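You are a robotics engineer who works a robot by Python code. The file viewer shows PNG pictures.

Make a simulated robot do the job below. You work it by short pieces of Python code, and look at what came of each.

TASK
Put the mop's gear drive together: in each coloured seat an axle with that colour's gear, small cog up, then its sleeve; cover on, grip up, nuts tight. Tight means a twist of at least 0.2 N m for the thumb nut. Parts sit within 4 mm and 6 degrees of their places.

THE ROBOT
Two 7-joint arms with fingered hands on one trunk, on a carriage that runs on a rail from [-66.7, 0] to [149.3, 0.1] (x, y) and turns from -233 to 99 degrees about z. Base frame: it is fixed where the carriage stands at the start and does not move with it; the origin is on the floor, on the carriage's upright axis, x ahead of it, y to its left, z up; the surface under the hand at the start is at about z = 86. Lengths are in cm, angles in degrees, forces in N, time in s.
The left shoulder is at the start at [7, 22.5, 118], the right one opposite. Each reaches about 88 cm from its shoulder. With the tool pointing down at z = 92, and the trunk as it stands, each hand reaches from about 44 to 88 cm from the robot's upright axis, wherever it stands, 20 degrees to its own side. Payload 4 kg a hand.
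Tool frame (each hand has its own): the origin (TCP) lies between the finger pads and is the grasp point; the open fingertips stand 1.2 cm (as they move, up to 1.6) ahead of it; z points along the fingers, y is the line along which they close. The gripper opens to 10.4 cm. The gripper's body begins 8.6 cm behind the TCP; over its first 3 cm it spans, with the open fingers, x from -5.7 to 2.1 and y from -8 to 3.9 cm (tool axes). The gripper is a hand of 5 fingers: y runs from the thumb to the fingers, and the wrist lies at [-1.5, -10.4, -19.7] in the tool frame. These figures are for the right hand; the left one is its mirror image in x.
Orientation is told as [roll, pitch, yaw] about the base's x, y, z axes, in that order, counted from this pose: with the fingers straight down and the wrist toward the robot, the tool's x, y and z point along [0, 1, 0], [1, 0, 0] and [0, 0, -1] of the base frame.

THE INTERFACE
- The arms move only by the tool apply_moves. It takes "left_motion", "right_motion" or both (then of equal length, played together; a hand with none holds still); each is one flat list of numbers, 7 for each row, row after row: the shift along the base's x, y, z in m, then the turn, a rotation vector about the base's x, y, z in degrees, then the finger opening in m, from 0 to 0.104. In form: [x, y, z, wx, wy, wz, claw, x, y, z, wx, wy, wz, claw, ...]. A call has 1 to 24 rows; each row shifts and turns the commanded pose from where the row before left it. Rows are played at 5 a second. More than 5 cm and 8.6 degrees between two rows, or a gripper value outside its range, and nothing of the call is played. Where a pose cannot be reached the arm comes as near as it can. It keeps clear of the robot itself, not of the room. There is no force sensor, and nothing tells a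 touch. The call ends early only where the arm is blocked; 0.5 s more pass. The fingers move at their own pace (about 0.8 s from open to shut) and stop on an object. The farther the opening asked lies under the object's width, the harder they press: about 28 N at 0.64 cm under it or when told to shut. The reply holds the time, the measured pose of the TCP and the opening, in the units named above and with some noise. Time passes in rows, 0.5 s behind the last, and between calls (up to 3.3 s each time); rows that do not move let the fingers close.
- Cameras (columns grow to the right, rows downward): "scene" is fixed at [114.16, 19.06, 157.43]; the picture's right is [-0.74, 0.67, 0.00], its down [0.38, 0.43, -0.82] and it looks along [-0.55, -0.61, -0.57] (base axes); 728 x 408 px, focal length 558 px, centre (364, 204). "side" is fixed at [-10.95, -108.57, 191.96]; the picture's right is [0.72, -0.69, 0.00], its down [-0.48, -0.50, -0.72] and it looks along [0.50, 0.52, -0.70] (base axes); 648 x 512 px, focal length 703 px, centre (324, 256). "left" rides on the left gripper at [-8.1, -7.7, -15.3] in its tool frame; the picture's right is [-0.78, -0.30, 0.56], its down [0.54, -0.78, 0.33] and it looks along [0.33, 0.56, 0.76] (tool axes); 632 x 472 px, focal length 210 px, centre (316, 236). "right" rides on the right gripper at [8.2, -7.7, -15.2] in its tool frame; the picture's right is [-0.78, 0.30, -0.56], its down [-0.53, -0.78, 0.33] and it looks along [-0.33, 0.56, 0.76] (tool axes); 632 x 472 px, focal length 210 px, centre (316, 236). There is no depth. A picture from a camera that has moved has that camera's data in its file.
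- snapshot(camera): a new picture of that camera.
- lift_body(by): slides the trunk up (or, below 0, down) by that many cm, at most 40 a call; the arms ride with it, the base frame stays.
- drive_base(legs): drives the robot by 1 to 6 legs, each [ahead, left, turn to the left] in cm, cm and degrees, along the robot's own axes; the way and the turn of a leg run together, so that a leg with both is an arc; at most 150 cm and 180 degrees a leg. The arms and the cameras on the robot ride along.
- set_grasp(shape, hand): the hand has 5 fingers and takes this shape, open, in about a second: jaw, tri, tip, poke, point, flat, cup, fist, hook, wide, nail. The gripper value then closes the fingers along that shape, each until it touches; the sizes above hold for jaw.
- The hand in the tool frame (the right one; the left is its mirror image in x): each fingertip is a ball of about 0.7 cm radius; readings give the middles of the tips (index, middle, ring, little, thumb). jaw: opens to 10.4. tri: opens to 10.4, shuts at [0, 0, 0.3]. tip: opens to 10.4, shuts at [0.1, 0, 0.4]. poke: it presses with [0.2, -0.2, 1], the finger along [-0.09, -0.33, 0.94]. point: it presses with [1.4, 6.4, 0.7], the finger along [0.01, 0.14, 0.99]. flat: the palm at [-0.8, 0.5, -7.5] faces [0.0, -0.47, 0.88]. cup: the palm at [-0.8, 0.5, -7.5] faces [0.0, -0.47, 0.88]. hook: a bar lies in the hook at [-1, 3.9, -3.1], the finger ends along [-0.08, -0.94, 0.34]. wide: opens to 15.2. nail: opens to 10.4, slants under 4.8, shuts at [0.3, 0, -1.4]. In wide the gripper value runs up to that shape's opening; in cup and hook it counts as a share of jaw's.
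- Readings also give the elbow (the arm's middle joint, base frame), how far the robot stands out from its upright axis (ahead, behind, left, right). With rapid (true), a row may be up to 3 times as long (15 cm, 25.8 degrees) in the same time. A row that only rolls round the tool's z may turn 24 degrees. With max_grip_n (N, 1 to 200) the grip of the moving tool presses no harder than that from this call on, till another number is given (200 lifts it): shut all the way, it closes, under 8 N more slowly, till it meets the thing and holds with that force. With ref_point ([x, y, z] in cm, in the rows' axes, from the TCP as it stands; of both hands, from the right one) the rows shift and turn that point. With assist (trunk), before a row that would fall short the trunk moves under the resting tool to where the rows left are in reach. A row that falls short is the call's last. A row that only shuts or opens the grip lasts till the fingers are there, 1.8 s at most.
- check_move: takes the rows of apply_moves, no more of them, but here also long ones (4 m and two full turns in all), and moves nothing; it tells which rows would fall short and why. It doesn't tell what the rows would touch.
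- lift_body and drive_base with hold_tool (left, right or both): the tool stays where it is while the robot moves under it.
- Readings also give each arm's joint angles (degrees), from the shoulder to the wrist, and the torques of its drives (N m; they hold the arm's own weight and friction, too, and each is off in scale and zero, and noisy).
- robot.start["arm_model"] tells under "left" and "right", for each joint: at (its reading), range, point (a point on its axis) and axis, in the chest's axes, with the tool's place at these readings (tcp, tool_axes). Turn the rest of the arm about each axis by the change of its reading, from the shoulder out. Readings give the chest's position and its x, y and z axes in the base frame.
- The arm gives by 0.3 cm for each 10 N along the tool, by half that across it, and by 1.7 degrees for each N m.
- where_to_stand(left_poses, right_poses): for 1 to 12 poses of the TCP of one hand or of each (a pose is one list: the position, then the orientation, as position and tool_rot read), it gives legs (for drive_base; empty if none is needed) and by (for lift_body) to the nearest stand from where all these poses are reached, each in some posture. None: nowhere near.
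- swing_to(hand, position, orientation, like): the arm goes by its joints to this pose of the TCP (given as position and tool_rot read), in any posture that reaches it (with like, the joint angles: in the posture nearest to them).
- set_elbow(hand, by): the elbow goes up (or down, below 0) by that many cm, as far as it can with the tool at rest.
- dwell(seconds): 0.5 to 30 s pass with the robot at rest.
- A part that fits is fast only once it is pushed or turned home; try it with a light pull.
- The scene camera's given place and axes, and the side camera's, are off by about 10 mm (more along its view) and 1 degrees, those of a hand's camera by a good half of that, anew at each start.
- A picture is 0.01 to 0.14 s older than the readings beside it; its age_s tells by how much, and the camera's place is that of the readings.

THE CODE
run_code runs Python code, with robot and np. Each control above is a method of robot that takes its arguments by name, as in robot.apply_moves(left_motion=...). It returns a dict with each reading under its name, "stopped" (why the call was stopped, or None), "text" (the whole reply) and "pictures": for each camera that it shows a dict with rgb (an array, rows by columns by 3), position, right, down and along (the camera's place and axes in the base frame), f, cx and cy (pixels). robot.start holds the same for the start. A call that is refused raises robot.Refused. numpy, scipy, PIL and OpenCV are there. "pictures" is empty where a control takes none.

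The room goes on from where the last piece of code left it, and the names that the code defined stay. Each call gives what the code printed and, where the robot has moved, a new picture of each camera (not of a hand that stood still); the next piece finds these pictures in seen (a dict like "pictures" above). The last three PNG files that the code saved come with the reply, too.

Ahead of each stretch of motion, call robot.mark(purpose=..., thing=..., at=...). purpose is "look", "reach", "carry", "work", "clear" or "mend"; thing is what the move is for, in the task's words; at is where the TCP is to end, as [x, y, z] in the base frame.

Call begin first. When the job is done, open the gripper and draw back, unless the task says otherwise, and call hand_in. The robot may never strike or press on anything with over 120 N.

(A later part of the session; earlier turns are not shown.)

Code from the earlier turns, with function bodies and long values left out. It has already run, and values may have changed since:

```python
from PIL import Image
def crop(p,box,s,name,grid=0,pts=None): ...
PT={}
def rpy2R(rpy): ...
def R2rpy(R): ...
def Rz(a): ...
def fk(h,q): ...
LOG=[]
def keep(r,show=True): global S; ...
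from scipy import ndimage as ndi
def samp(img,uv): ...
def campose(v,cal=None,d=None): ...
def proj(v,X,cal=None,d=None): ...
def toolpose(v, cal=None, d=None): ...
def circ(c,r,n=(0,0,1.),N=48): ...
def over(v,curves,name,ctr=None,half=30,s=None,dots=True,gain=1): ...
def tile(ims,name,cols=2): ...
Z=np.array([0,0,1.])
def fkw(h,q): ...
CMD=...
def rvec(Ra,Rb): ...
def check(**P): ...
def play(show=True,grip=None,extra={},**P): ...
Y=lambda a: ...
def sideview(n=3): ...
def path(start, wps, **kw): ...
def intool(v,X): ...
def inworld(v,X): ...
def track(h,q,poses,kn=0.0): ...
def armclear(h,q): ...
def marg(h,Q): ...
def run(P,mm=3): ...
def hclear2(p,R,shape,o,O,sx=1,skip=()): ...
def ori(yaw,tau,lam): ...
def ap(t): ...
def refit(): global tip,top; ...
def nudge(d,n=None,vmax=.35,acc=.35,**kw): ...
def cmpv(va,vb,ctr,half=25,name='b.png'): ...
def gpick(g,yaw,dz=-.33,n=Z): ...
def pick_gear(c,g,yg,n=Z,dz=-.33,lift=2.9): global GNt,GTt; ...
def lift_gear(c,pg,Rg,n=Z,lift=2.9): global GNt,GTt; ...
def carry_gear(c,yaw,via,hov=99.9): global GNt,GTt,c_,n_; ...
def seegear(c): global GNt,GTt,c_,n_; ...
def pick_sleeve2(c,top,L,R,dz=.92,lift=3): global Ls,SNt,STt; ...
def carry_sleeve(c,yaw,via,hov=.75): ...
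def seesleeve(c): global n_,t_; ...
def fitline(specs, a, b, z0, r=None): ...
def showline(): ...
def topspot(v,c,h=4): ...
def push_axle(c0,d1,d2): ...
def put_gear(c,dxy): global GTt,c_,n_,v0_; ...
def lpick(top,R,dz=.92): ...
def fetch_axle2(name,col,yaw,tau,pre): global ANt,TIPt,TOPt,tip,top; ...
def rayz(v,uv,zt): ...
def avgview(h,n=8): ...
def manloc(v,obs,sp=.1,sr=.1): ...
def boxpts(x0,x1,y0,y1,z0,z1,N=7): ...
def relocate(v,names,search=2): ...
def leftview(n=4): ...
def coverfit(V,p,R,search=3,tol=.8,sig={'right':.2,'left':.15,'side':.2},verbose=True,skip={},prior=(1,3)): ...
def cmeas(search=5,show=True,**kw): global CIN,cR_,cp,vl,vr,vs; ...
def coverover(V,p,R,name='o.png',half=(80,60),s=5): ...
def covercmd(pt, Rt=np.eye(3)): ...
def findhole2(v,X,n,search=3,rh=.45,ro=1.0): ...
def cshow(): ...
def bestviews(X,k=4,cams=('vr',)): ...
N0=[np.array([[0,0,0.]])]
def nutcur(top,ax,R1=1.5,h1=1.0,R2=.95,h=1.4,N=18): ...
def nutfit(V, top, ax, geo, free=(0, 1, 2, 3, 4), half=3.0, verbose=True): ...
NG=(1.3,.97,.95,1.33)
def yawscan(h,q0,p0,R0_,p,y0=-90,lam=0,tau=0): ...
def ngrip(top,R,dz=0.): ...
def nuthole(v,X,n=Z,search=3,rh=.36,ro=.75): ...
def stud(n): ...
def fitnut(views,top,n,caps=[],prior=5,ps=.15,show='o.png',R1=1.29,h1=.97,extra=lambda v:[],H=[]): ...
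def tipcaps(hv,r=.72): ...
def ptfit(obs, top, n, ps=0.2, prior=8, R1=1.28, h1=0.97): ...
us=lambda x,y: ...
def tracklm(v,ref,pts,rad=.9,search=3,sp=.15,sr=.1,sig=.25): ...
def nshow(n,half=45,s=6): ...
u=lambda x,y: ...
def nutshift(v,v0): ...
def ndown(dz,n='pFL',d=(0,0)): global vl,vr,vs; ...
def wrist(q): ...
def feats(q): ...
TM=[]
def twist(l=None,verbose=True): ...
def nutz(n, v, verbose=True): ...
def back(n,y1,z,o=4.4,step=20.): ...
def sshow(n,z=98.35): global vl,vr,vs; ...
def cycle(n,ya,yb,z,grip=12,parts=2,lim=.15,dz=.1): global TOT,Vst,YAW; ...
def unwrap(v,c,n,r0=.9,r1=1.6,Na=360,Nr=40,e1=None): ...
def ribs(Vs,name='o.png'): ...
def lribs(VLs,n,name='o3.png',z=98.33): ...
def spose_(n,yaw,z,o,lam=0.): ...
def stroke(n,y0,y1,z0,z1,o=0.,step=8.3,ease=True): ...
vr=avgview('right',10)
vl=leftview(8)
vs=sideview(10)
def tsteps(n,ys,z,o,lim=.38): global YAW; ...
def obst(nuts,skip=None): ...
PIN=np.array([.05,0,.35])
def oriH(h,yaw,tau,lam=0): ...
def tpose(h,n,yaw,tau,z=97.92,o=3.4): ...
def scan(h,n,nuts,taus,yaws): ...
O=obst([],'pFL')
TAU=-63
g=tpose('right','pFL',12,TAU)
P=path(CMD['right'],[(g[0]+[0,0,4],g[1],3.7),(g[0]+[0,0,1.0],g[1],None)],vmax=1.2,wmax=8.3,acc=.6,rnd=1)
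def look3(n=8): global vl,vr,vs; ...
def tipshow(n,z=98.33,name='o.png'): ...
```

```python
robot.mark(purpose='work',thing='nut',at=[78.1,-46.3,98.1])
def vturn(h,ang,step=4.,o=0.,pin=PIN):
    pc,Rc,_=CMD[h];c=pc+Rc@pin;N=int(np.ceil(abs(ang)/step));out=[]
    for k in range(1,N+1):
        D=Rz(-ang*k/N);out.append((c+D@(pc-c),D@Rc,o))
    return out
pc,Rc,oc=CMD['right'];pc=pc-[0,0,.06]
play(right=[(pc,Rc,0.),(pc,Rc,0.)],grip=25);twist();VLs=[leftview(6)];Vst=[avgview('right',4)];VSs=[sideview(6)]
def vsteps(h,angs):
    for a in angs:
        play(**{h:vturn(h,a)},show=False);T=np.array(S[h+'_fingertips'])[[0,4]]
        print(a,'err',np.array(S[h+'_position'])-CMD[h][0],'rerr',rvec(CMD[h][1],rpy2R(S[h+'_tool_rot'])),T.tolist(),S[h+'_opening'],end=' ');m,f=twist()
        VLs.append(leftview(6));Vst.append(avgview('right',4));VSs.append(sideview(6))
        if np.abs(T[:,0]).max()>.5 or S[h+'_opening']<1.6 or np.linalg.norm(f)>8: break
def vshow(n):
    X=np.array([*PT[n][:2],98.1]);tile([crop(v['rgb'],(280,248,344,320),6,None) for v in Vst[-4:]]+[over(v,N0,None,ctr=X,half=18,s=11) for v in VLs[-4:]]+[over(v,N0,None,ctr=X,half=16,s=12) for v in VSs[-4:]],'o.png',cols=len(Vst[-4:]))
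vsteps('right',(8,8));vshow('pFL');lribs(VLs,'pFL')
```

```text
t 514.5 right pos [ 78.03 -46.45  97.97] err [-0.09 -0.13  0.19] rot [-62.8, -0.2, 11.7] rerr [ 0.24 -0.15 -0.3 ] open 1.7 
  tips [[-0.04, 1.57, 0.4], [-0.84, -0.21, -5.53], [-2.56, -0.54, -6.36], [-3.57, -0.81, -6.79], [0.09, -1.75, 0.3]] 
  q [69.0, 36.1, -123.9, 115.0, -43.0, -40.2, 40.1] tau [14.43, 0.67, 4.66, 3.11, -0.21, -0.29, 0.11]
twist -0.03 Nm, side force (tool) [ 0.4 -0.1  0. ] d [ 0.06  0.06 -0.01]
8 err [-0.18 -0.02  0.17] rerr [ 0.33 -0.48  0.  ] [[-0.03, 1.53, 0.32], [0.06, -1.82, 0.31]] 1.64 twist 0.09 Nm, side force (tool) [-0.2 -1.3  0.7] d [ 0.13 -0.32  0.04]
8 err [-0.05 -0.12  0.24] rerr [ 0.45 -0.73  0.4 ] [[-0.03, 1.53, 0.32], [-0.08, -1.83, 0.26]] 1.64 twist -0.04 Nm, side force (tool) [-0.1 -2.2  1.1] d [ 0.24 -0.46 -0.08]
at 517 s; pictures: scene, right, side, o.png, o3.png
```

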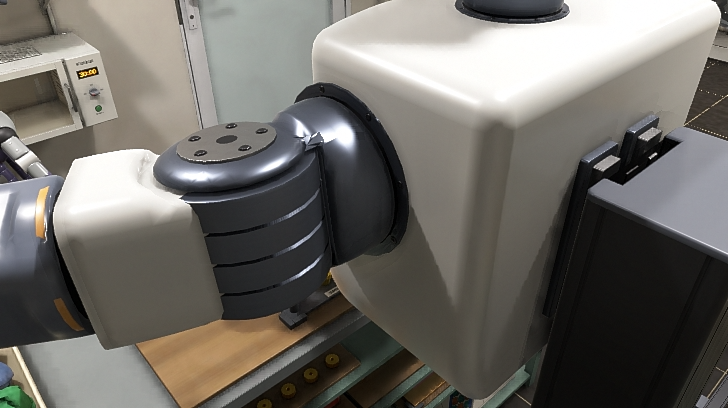

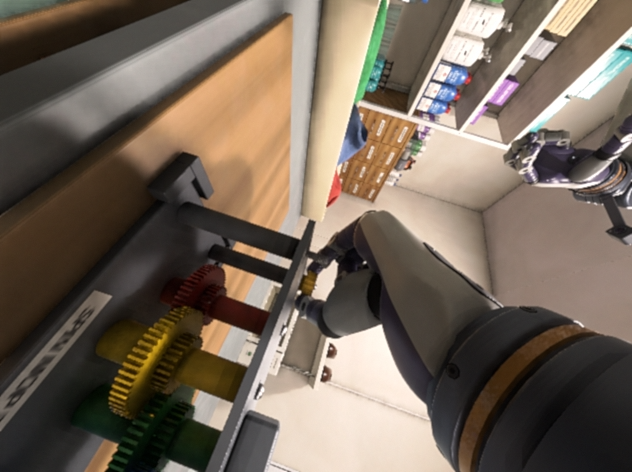

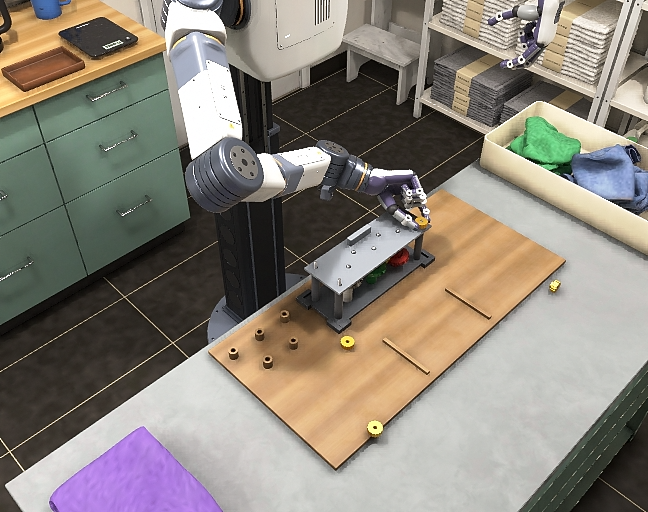

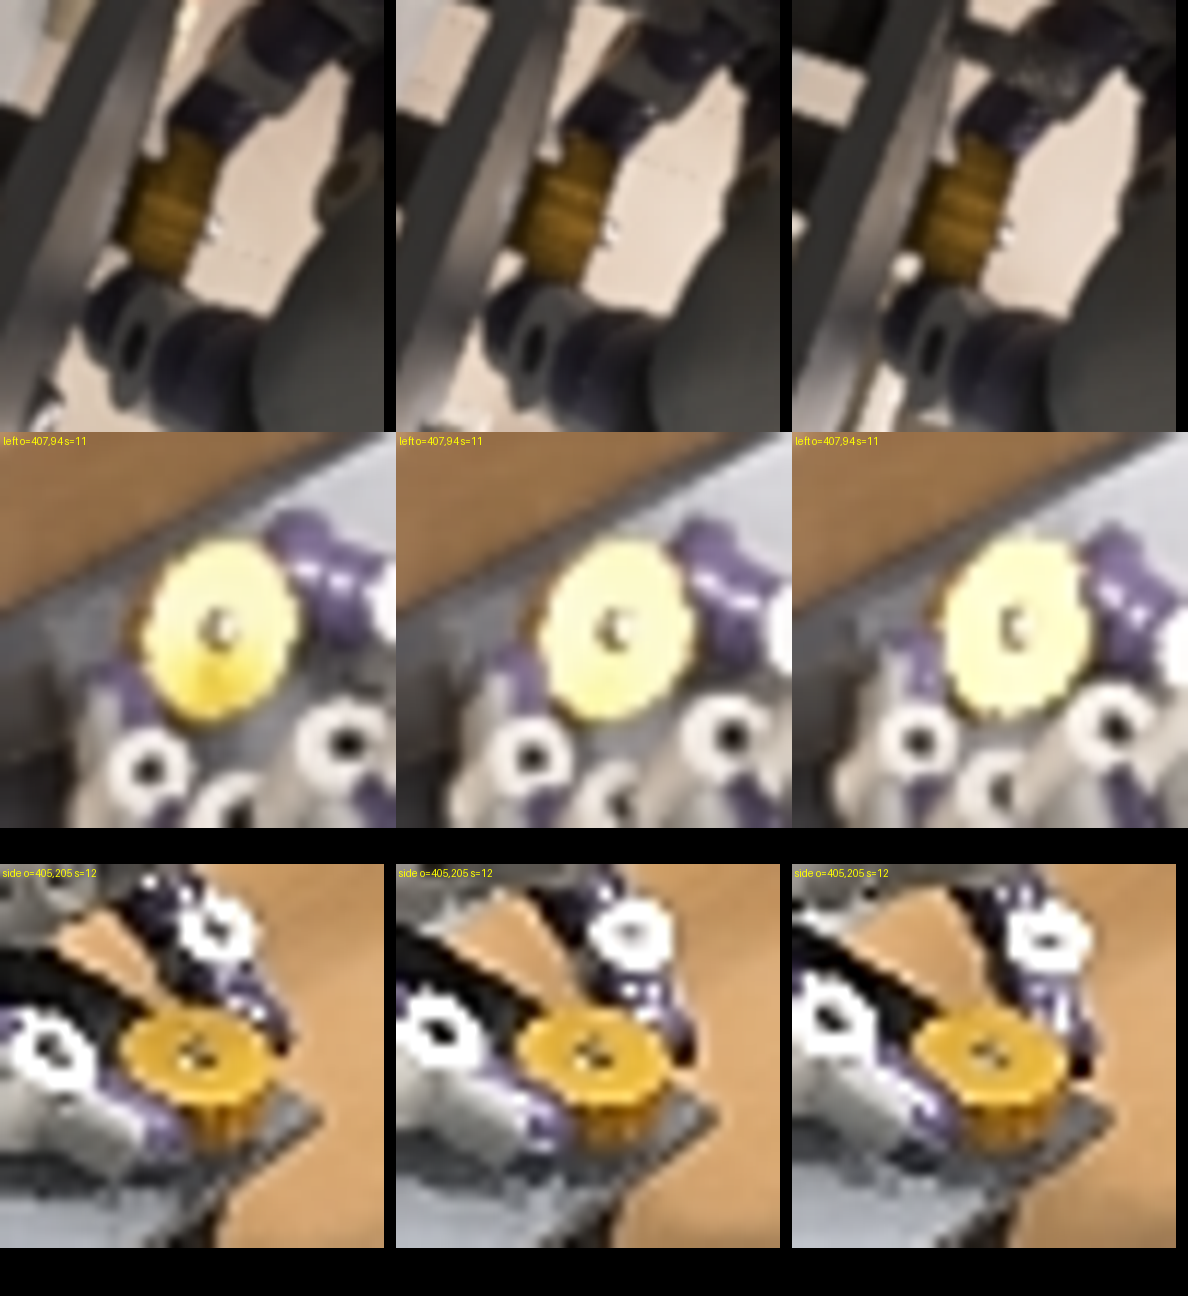

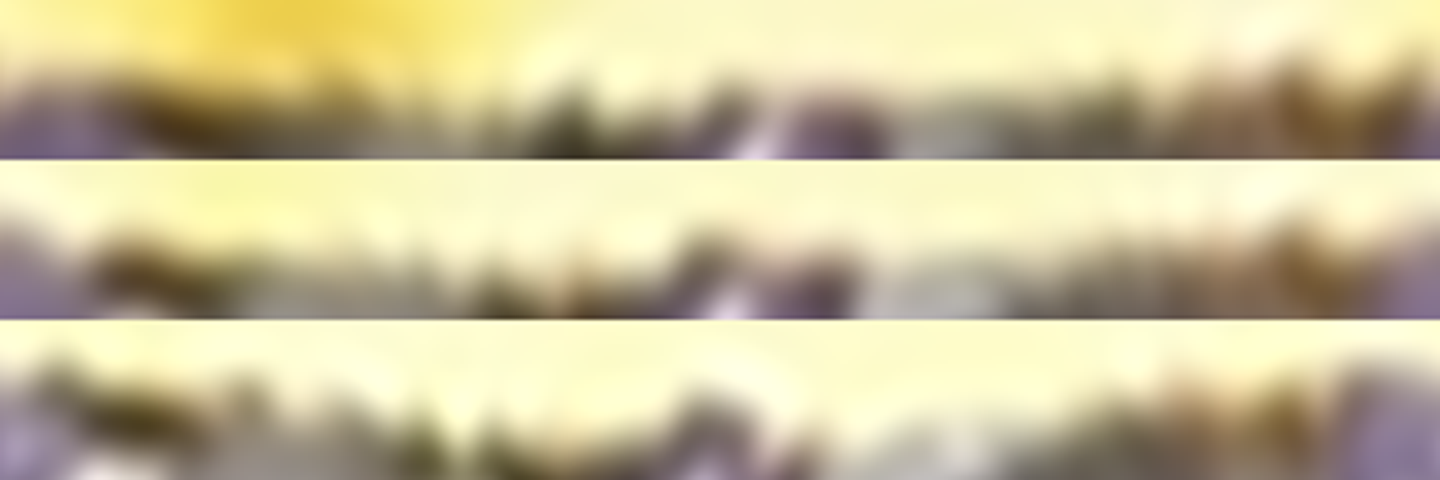

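```python
def sideribs(Vs,n,ztop=98.3,name='o.png'):
    rows=[];ph=[]
    for v in Vs:
        x=v['rgb'].astype(float)+8;y=(x[...,1]-x[...,2])/x.sum(2);t=campose(v)[1];c0=np.array([*PT[n][:2],ztop-.5]);d=t-c0;d[2]=0;d/=np.linalg.norm(d);e=np.cross(Z,d)
        # centre from the yellow blob at mid height
        G=np.stack(np.meshgrid(np.linspace(-1.9,1.9,77),np.linspace(-.8,1.,37)),-1);m=np.clip((samp(y,proj(v,c0+G[...,:1]*e+G[...,1:]*Z))-.07)/.06,0,1)
        top=(G[...,1][:,0])[np.where(m[:,15:62].mean(1)>.5)[0].max()];k=(G[...,1]<top-.15)&(G[...,1]>top-.8);ce=(G[...,0]*m*k).sum()/(m*k).sum();c=c0+ce*e+Z*(top-.5)
        a0=np.degrees(np.arctan2(d[1],d[0]));a=np.radians(np.arange(60,200,.5));zz=np.linspace(.3,-.3,13)
        W=c+1.25*(np.cos(a)[None,:,None]*[1,0,0]+np.sin(a)[None,:,None]*[0,1,0])+zz[:,None,None]*Z;U=proj(v,W)
        I=ndi.map_coordinates(v['rgb'][...,0].astype(float),[U[...,1]-.5,U[...,0]-.5],order=3).mean(0);I=I/ndi.gaussian_filter1d(I,30)-1
        w=np.exp(-(((np.degrees(a)-a0+180)%360-180)/28)**2);f=(I*w*np.exp(-16j*a)).sum()/w.sum();ph.append(-np.degrees(np.angle(f))/16)
        print('view az %.1f centre off %.2f top %.2f phase %.1f amp %.3f'%(a0,ce,top,ph[-1],abs(f)));rows.append(np.tile(128+I*500*(w>.05),(30,1)))
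    Image.fromarray(np.clip(np.concatenate(rows),0,255).astype(np.uint8)).resize((280*4,30*4*len(rows))).save(name);return ph
Vst[-1]=avgview('right',16)
sideribs(Vst,'pFL')
def mtwist(l=None):
    l=l or S;q=l['right_joint angles'];Rx,A,w=wrist(q);f=feats(q);d=np.array([l['right_joint torques'][4+j]-f[j]@TM[j] for j in range(3)]);M=Rx@np.linalg.solve(A@Rx,d);return -M[2]
print([round(mtwist(l),2) for l in LOG[-5:]])
```

```text
view az 123.3 centre off -0.05 top 0.35 phase -8.9 amp 0.033
view az 115.5 centre off 0.00 top 0.30 phase -9.6 amp 0.048
view az 107.7 centre off 0.03 top 0.40 phase 10.0 amp 0.050
[np.float64(-0.07), np.float64(-0.0), np.float64(-0.02), np.float64(0.34), np.float64(0.47)]
at 517 s; pictures: o.png
```

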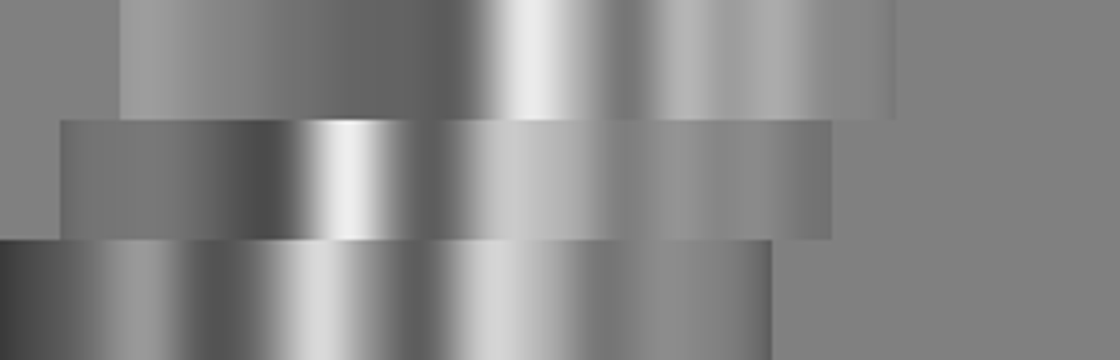

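```python
vsteps('right',(10,));print(mtwist());Vst[-1]=avgview('right',16);sideribs(Vst,'pFL',name='o2.png');vshow('pFL')
```

```text
10 err [-0.05 -0.12  0.28] rerr [ 0.2  -0.46  0.6 ] [[-0.03, 1.53, 0.32], [-0.08, -1.83, 0.26]] 1.63 twist 0.04 Nm, side force (tool) [-1.6 -3.2  1.8] d [ 0.11 -0.9  -0.09]
0.8141273456327447
view az 123.3 centre off -0.05 top 0.35 phase -8.9 amp 0.033
view az 115.5 centre off 0.00 top 0.30 phase -9.6 amp 0.048
view az 107.7 centre off 0.03 top 0.40 phase 10.0 amp 0.050
view az 97.7 centre off 0.13 top 0.40 phase -5.8 amp 0.027
at 517 s; pictures: scene, right, side, o2.png, o.png
```

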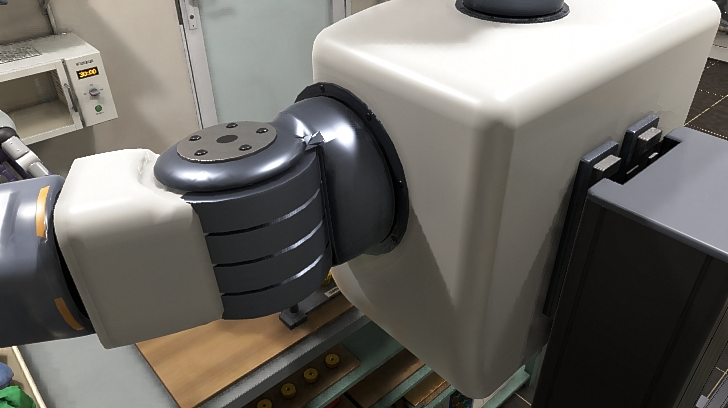

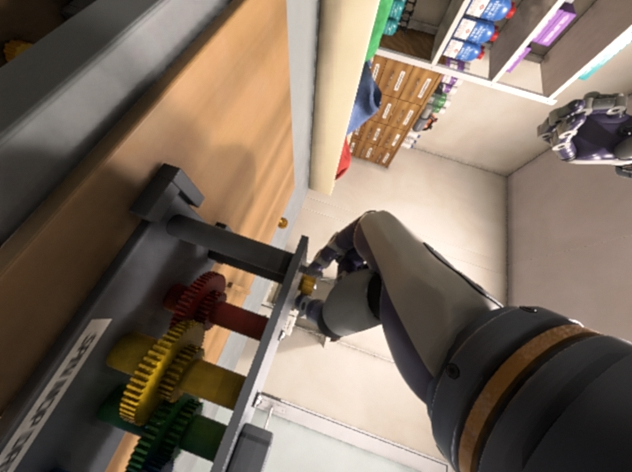

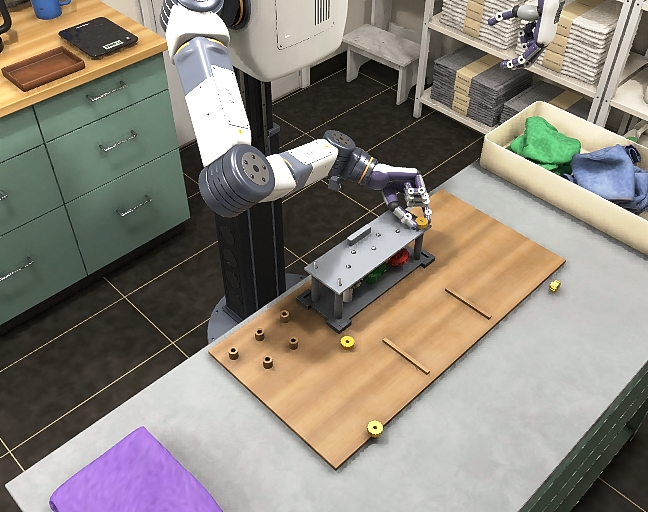

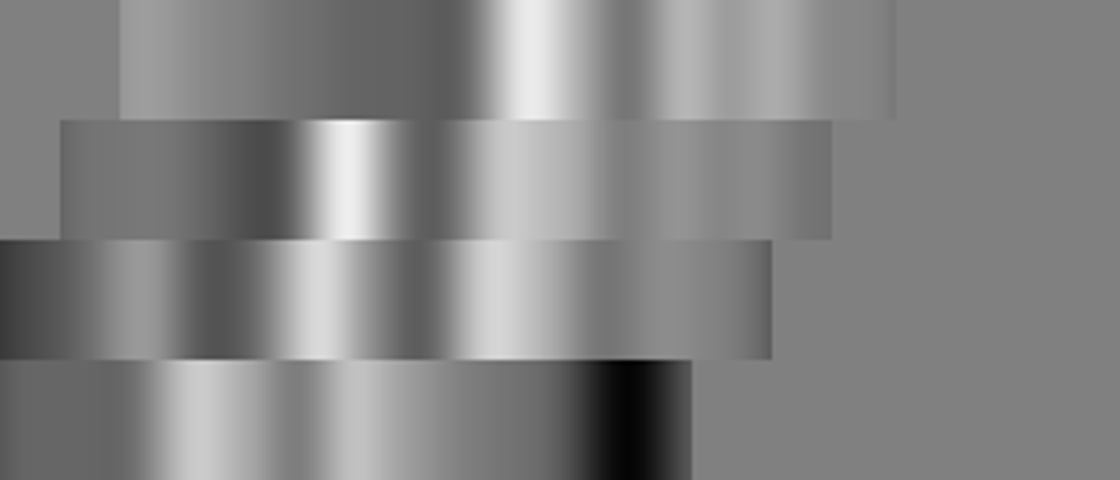

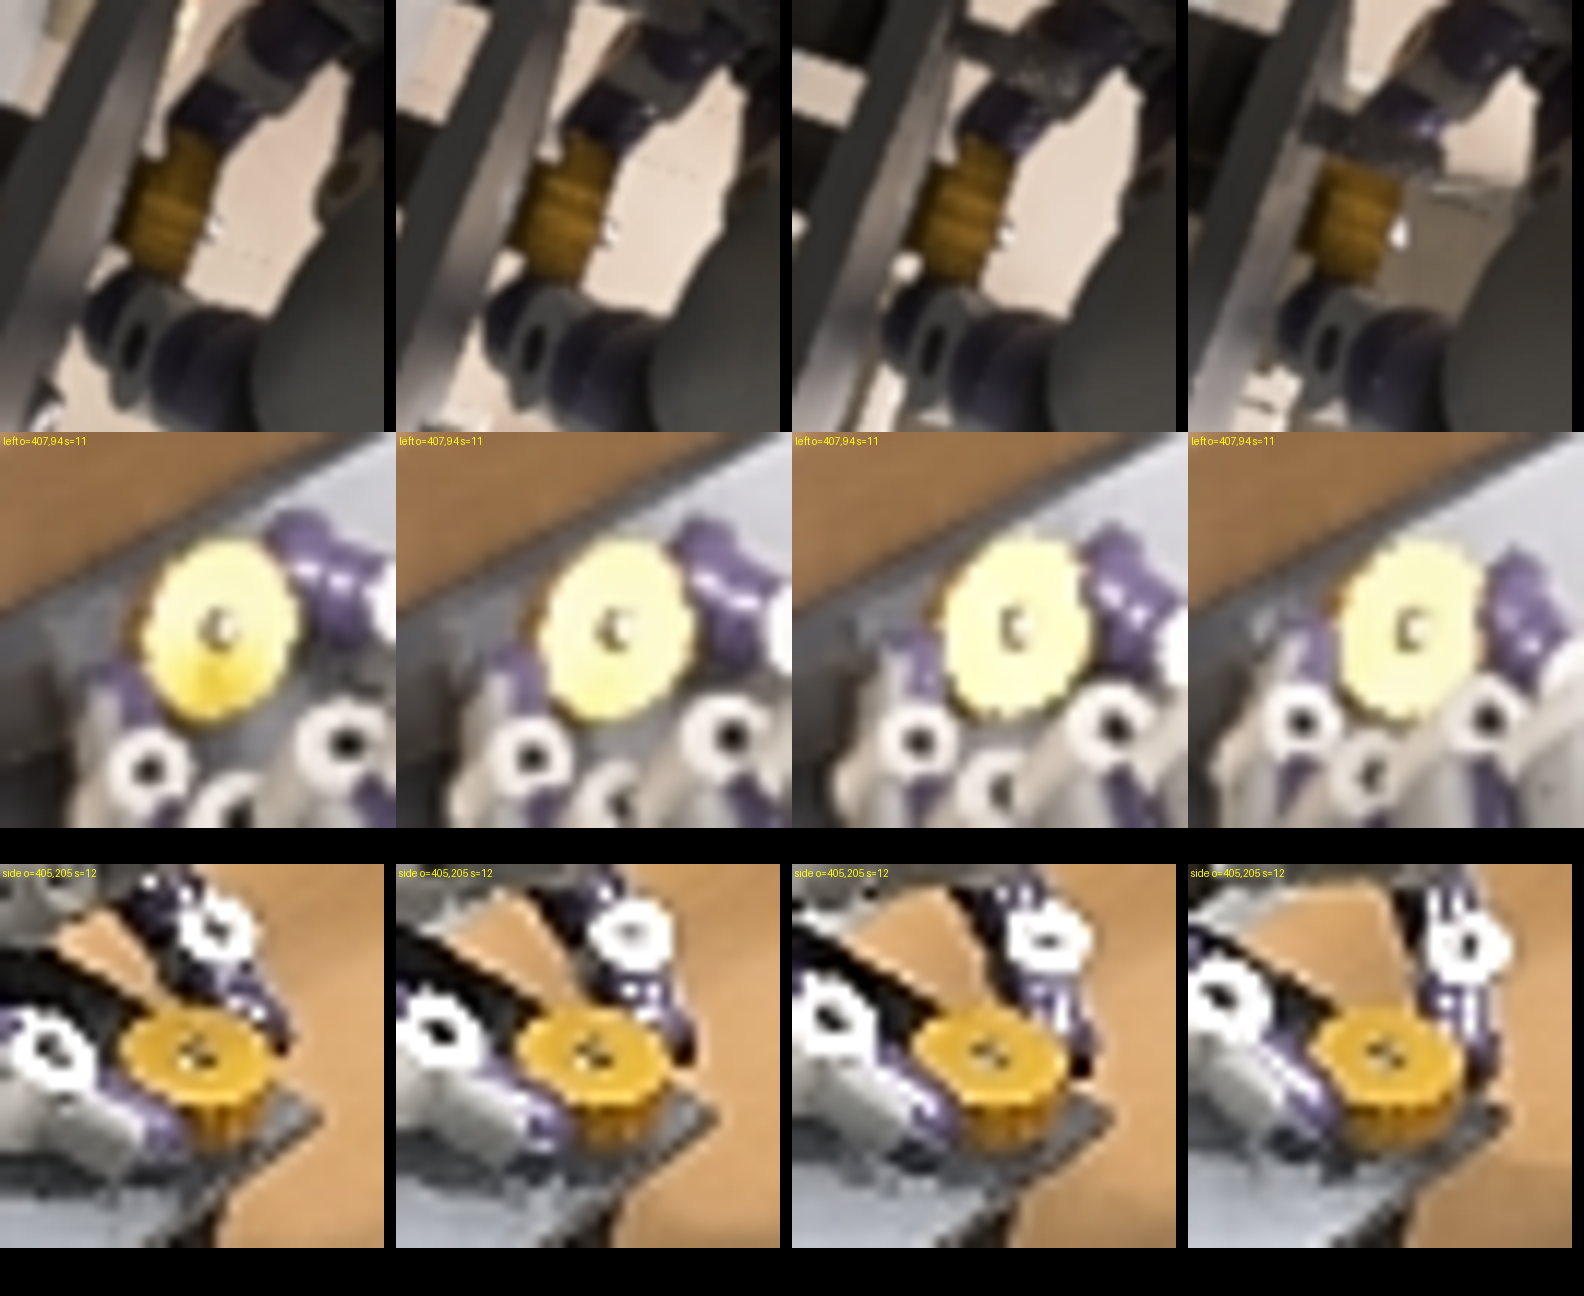

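```python
def fixribs(Vs,n,ztop=98.3,name='o.png',a0=150,a1=290):
    rows=[]
    for v in Vs:
        a=np.radians(np.arange(a0,a1,.5));zz=np.linspace(.2,-1.2,29)
        W=np.array([*PT[n][:2],ztop])+1.25*(np.cos(a)[None,:,None]*[1,0,0]+np.sin(a)[None,:,None]*[0,1,0])+zz[:,None,None]*Z;U=proj(v,W)
        rows.append(np.stack([ndi.map_coordinates(v['rgb'][...,k].astype(float),[U[...,1]-.5,U[...,0]-.5],order=3) for k in range(3)],-1))
    im=Image.fromarray(np.clip(np.concatenate(rows)*1.3,0,255).astype(np.uint8));im.resize((im.width*4,im.height*6),Image.BICUBIC).save(name)
fixribs(VSs,'pFL');lribs(VLs,'pFL',name='o2.png')
```

```text
at 517 s; pictures: o.png, o2.png
```

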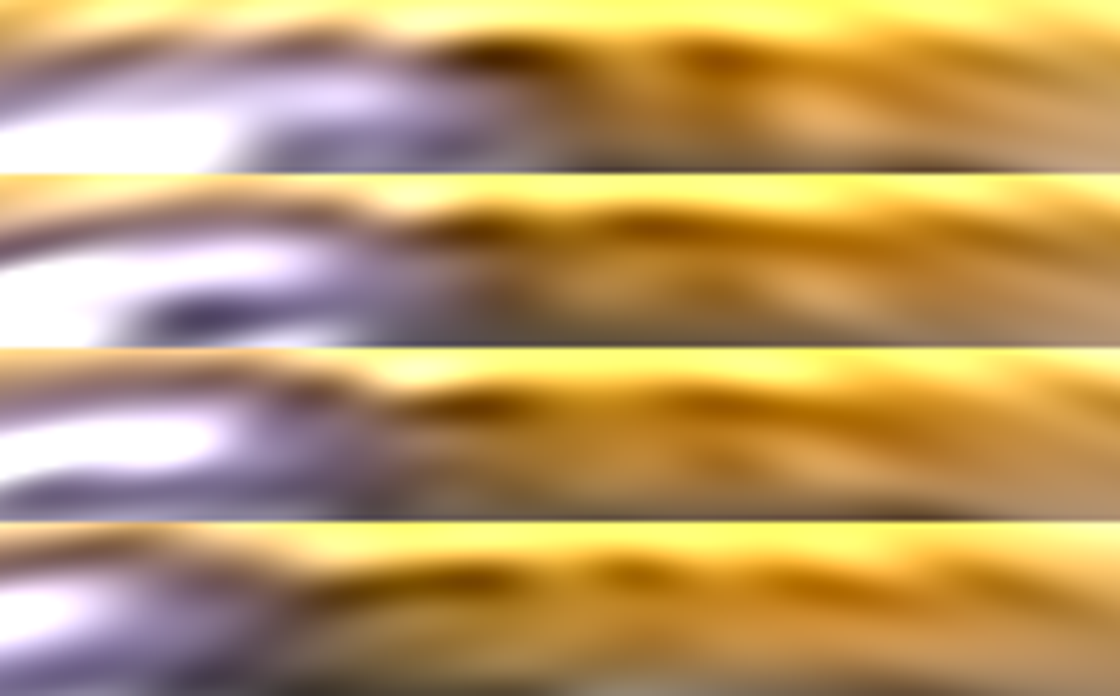

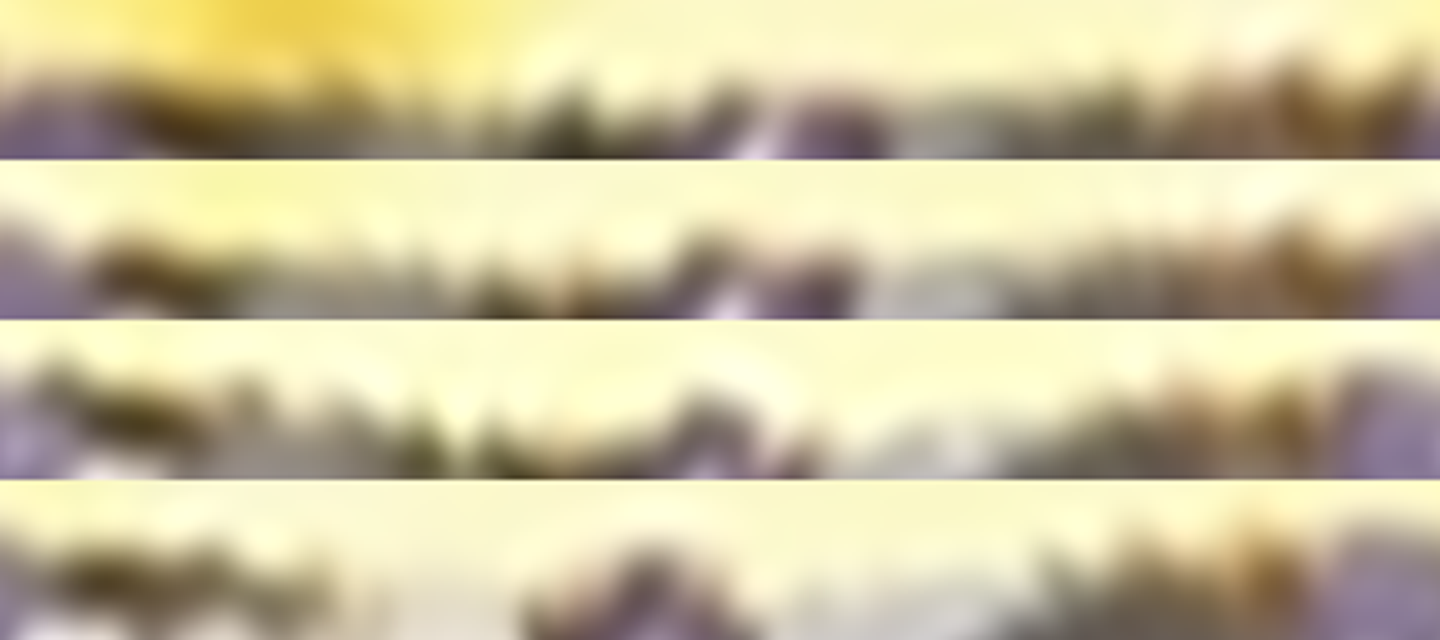

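```python
def sideribs2(Vs,ct,name='o.png',span=50):
    rows=[]
    for v in Vs:
        v['tp'],v['tR']=toolpose(v);c=inworld(v,ct);t=campose(v)[1];a0=np.degrees(np.arctan2(*(t-c)[[1,0]]))
        a=np.radians(a0+np.arange(-60,60,.5));zz=np.linspace(.45,-.45,19)
        W=c+1.25*(np.cos(a)[None,:,None]*[1,0,0]+np.sin(a)[None,:,None]*[0,1,0])+zz[:,None,None]*Z;U=proj(v,W)
        I=np.stack([ndi.map_coordinates(v['rgb'][...,k].astype(float),[U[...,1]-.5,U[...,0]-.5],order=3) for k in range(3)],-1);rows.append(I*2.2);print('%.1f'%a0,end=' ')
    im=Image.fromarray(np.clip(np.concatenate(rows),0,255).astype(np.uint8));im.resize((im.width*5,im.height*8),Image.BICUBIC).save(name)
v=Vst[0];v['tp'],v['tR']=toolpose(v);ct=intool(v,np.array([*PT['pFL'][:2],97.65]));print(ct)
sideribs2(Vst,ct)
tile([crop((255*(v['rgb']/255.)**.6).astype(np.uint8),(296,266,322,300),15,None) for v in Vst],'o2.png',cols=4)
```

```text
[0.15 0.06 0.33]
123.3 115.6 107.8 98.1
at 517 s; pictures: o.png, o2.png
```

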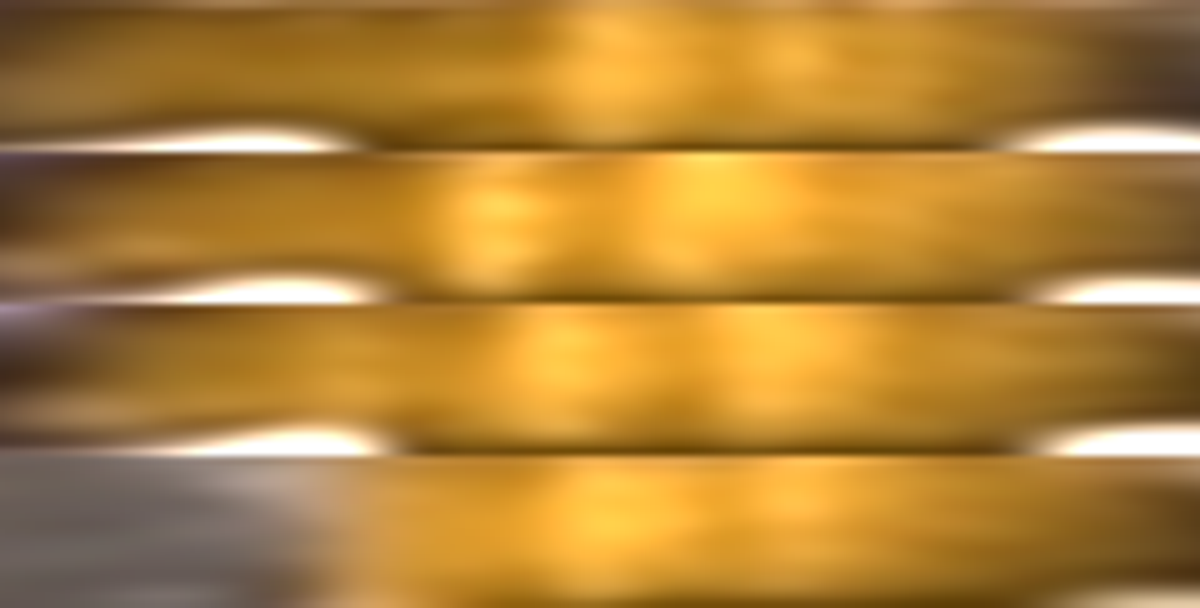

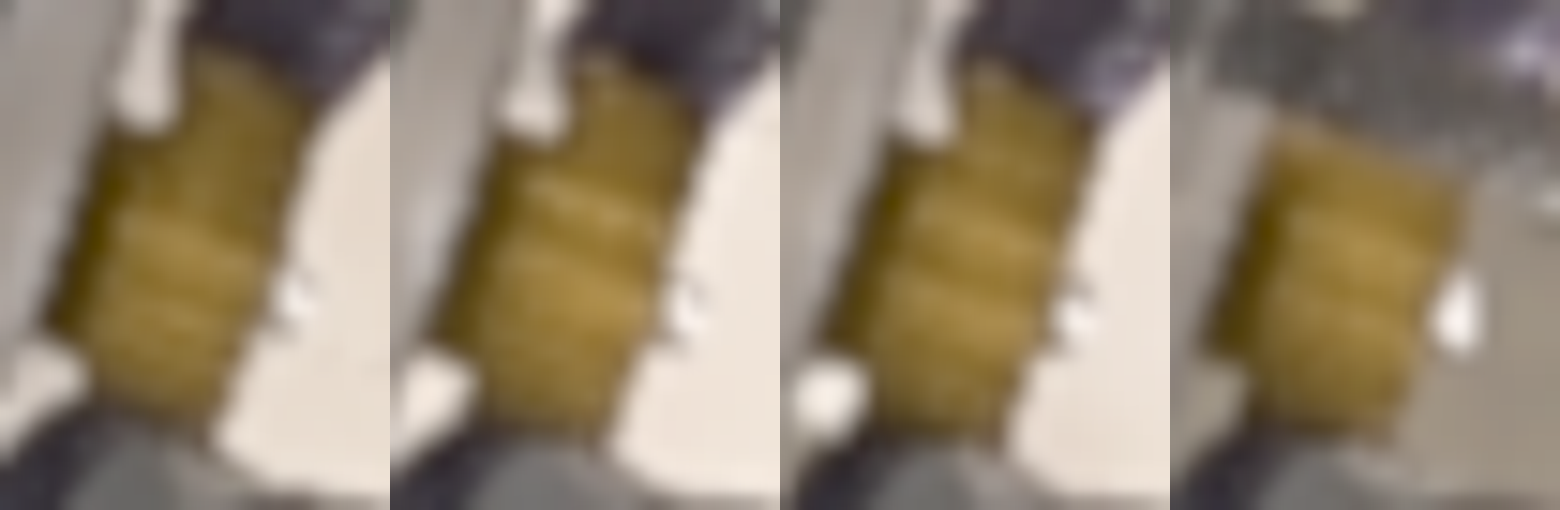

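```python
robot.mark(purpose='clear',thing='nut',at=[78.1,-46.3,102])
pc,Rc,oc=CMD['right'];play(right=[(pc,Rc,3.6)],grip=6,show=False)
DONE=['pFL'];O=obst(DONE);n2=PT['n2']
P=path(CMD['right'],[(pc+[0,0,4.5],Rc,None),(np.array([62,-52,103.]),ori(20,-10,0),None),(np.array([n2[0],n2[1],99.]),Y(45),3.9),(np.array([n2[0]+.1,n2[1],91.0]),Y(45),None)],vmax=3,wmax=8.3,acc=1.0,rnd=2)
cl=[hclear2(p,R,'tip',o,O)[0] for p,R,o in P];print(cl,hclear2(np.array([*n2[:2],88.4]),Y(45),'tip',3.9,O,skip=(0,1,18,19)))
robot.mark(purpose='reach',thing='nut',at=[50.9,-52.5,88.4])
if min(cl[1:])>1 and run(P):
    look3();print(nuthole(vr,n2),proj(vr,n2));tipshow2=lambda X:tile([over(v,nutcur(X,Z,*NG)[:2]+[circ(c,.65,c-campose(v)[1],12) for c in inworld(vr,np.array(S['right_fingertips'])[[0,4]])],None,half=h_,s=s_,gain=1.2) for v,h_,s_ in((vr,45,7),(vl,26,12),(vs,26,12))],'o.png',cols=3);tipshow2(n2)
```

```text
[0.49, 1.25, 2.77, 2.95, 3.14, 4.08, 4.59, 4.81, 5.09, 5.43, 5.32, 4.46, 3.58, 2.78, 1.86, 0.94, 0.38, 0.38, 0.38] (0.3, 'brk1', [0.1, 2.9, -0.1])
at 519 s; pictures: scene, right, side
```

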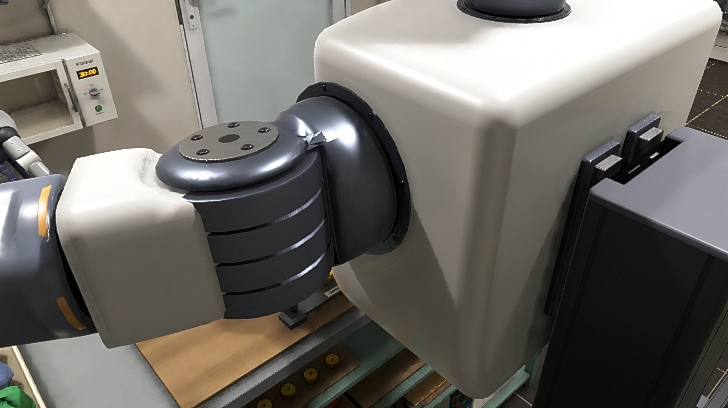

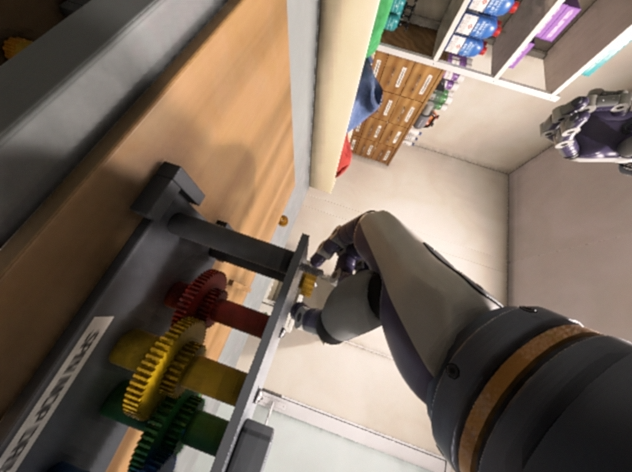

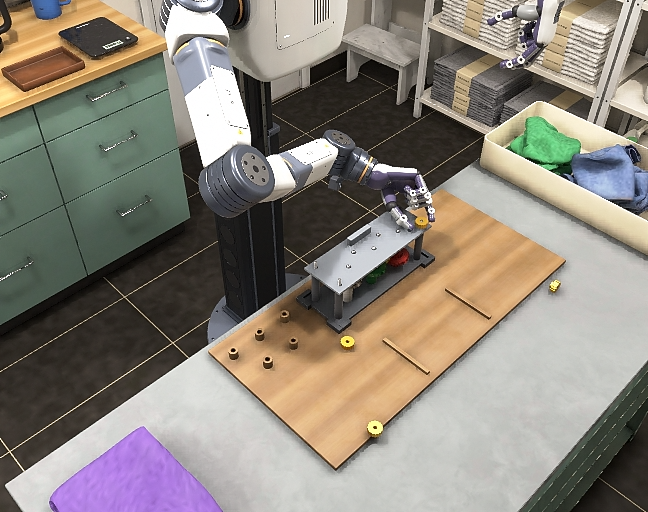

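```python
best=[]
for y in(-30,-15,0,10,20,30):
    c=min(hclear2(np.array([*n2[:2],z]),Y(y),'tip',3.9,O,skip=(0,1,2,18,19,20)) for z in np.arange(88.6,101,1.));best.append((c[0],y));print(y,c)
yp=5
P=path(CMD['right'],[(pc+[0,0,4.5],Rc,None),(np.array([62,-52,103.]),ori(yp,-15,0),None),(np.array([n2[0],n2[1]-.5,99.]),Y(yp),3.9),(np.array([n2[0]+.1,n2[1],91.0]),Y(yp),None)],vmax=3,wmax=8.3,acc=1.0,rnd=2)
cl=[hclear2(p,R,'tip',o,O)[0] for p,R,o in P];print(cl)
tipshow2=lambda X:tile([over(v,nutcur(X,Z,*NG)[:2]+[circ(c,.65,c-campose(v)[1],12) for c in inworld(vr,np.array(S['right_fingertips'])[[0,4]])],None,half=h_,s=s_,gain=1.2) for v,h_,s_ in((vr,45,7),(vl,26,12),(vs,26,12))],'o.png',cols=3)
if min(cl[1:])>1 and run(P):
    look3();print(nuthole(vr,n2),proj(vr,n2));tipshow2(n2)
```

```text
-30 (1.11, 'board', [0.1, 3.0, -0.4])
-15 (1.11, 'board', [0.1, 3.0, -0.4])
0 (1.11, 'board', [0.1, 3.0, -0.4])
10 (1.11, 'board', [0.1, 3.0, -0.4])
20 (1.11, 'board', [0.1, 3.0, -0.4])
30 (0.95, 'brk1', [0.1, 3.0, -0.4])
[0.49, 1.21, 2.72, 3.0, 3.52, 4.68, 4.97, 5.34, 5.78, 5.71, 5.13, 4.65, 4.31, 3.85, 3.21, 2.62, 2.42, 2.32]
18 [  88.   39. -143.   69.  -10.   45.   62.] marg 0.0 j2 46 clear 6.3 every row is in reach
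at 519 s; pictures: scene, side
```

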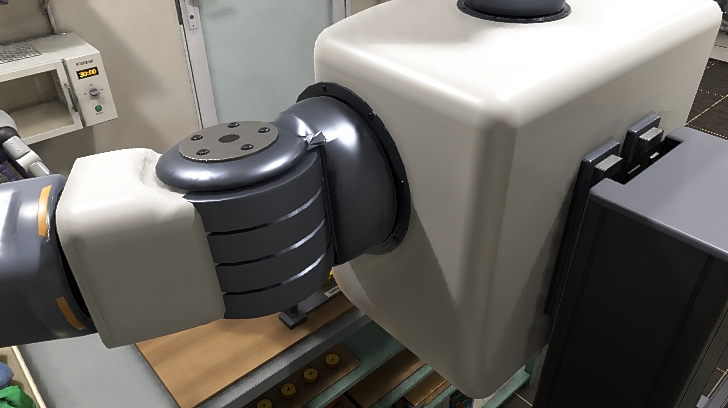

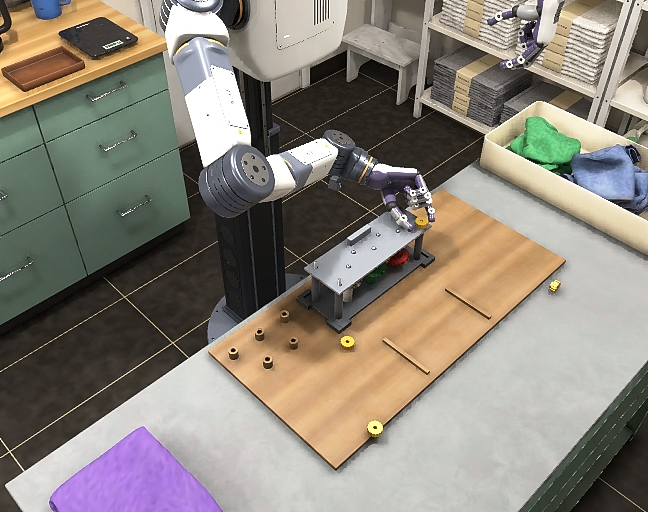

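```python
def elbowsim(h,q,by):
    q=np.array(q,float);x0,R0_,P0=fkw(h,q);z0=P0[3][2]
    for k in range(400):
        x,Rx,P_,A_=fk(h,q);J=np.vstack([np.cross(A_,x-P_).T/30,A_.T]);nv=np.linalg.svd(J)[2][-1]
        dz=fkw(h,q+nv)[2][3][2]-fkw(h,q)[2][3][2];q=track(h,q+nv*np.sign(dz*by)*.7,[(x0,R0_,0)])[0]
        if abs(fkw(h,q)[2][3][2]-z0)>=abs(by): break
    return q
q0=S['right_joint angles'];print(q0,S['right_elbow'])
def summ(q,P,h='right'):
    Q=track(h,q,P);return 'marg %.0f min|j6| %.0f end %s arm %.1f maxstep %.0f'%(marg(h,Q),np.abs(Q[:,5]).min(),Q[-1].round(),min(armclear(h,x)[0] for x in Q),np.abs(np.diff(Q,axis=0)).max()),Q
P0=path(CMD['right'],[(pc+[0,0,4.5],Rc,None),(np.array([70,-49,103.]),ori(-45,-5,0),None)],vmax=3,wmax=8.3,acc=1.0,rnd=2);s,Q0=summ(q0,P0);print(s,fkw('right',Q0[-1])[2][3])
P1=path(P0[-1],[(np.array([n2[0],n2[1]-.5,100.]),Y(yp),3.9),(np.array([n2[0]+.1,n2[1],91.0]),Y(yp),None)],vmax=3,wmax=8.3,acc=1.0,rnd=2)
for by in(0,-4,-8):
    q=elbowsim('right',Q0[-1],by) if by else Q0[-1];s,Q=summ(q,P1);print(by,q.round(),s)
    P2=path(P1[-1],[(np.array([*n2[:2],101.]),Y(20),None),(np.array([*PT['pFR'][:2],101.]),Y(100),None)],vmax=3,wmax=8.3,acc=1.0)+[(np.array([*PT['pFR'][:2],98.4]),Y(y),0) for y in np.arange(100,-141,-8)];print('   ',summ(Q[-1],P2)[0])
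for by in(-4,-8,-12):
    q=elbowsim('right',q0,by);s,Q=summ(q,P);print('first',by,q.round(),s)
```

```text
[60.0, 25.8, -117.1, 115.8, -27.5, -72.9, 32.4] [42.84, -33.66, 120.27]
marg 19 min|j6| 51 end [ 72.  46. -96. 117.  43. -51.  39.] arm 6.3 maxstep 8 [ 33.13 -31.02 129.12]
0 [ 72.  46. -96. 117.  43. -51.  39.] marg 27 min|j6| 34 end [ 65.  49. -97.  69. 127. -56. -96.] arm 7.8 maxstep 24
    marg 13 min|j6| 26 end [  56.   48.  -86.  118.   28. -102.  121.] arm 8.4 maxstep 21
-4 [ 61.  46. -82. 117.  43. -57.  32.] marg 27 min|j6| 42 end [ 58.  49. -84.  69. 118. -60. -93.] arm 7.8 maxstep 20
    marg 9 min|j6| 32 end [  45.   47.  -73.  118.   22. -105.  113.] arm 8.4 maxstep 18
-8 [ 51.  44. -70. 117.  42. -62.  25.] marg 27 min|j6| 49 end [ 50.  48. -71.  69. 109. -65. -90.] arm 7.8 maxstep 18
    marg 4 min|j6| 37 end [  33.   43.  -59.  118.   14. -108.  104.] arm 8.4 maxstep 16
first -4 [  48.   30. -104.  116.  -30.  -67.   22.] marg 19 min|j6| 16 end [  67.   49. -100.   69.  129.  -55.  -97.] arm 6.3 maxstep 39
first -8 [ 36.  31. -90. 116. -32. -61.  11.] marg 19 min|j6| 30 end [  68.   49. -102.   69.  130.  -55.  -97.] arm 6.3 maxstep 30
first -12 [ 20.  29. -73. 116. -33. -54.  -4.] marg 19 min|j6| 42 end [ 54.  49. -77.  69. 113. -63. -91.] arm 6.3 maxstep 22
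at 519 s; pictures: none, as the robot has not moved
```

```python
P=path(CMD['right'],[(pc+[0,0,4.5],Rc,None),(np.array([68,-49.5,103.]),ori(-45,-3,0),None),(np.array([n2[0],n2[1]-.5,100.]),Y(yp-8),3.9),(np.array([n2[0]+.1,n2[1],91.0]),Y(yp),None)],vmax=2.6,wmax=7.5,acc=1.0,rnd=2)
cl=[hclear2(p,R,'tip',o,O)[0] for p,R,o in P];print(cl);print(summ(q0,P)[0])
if min(cl[1:])>1 and run(P,10):
    look3();print(nuthole(vr,n2),proj(vr,n2));tipshow2(n2)
```

```text
[0.49, 1.26, 2.8, 3.12, 3.21, 3.41, 3.84, 4.5, 4.61, 4.71, 4.83, 4.91, 4.65, 4.29, 4.05, 3.88, 4.04, 4.53, 4.77, 4.11, 3.44, 2.72, 2.45, 2.32]
marg 19 min|j6| 32 end [ 66.  49. -98.  69. 127. -56. -96.] arm 6.4 maxstep 21
24 [ 66.  49. -98.  69. 127. -56. -96.] marg 19.1 j2 58 clear 6.4 every row is in reach
t 524.0 right pos [ 50.85 -52.5   91.22] err [-0.15 -0.02  0.22] rot [0.5, -0.3, 4.7] rerr [ 0.52 -0.26 -0.3 ] open 3.81 
  tips [[0.02, 2.73, 0.41], [-0.92, -0.41, -4.79], [-2.51, -0.71, -5.49], [-3.63, -0.85, -6.18], [-0.02, -2.69, 0.25]] 
  q [63.7, 49.0, -93.9, 68.5, 125.0, -57.7, -94.8] tau [17.14, 4.85, 5.6, 0.26, 0.65, -0.03, 0.12]
tool [ 50.81 -52.59  91.08] [ 0.25 -0.15  4.73]
(array([297.24, 286.91]), 46) [297.6  285.96]
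at 524 s; pictures: scene, right, side, o.png
```

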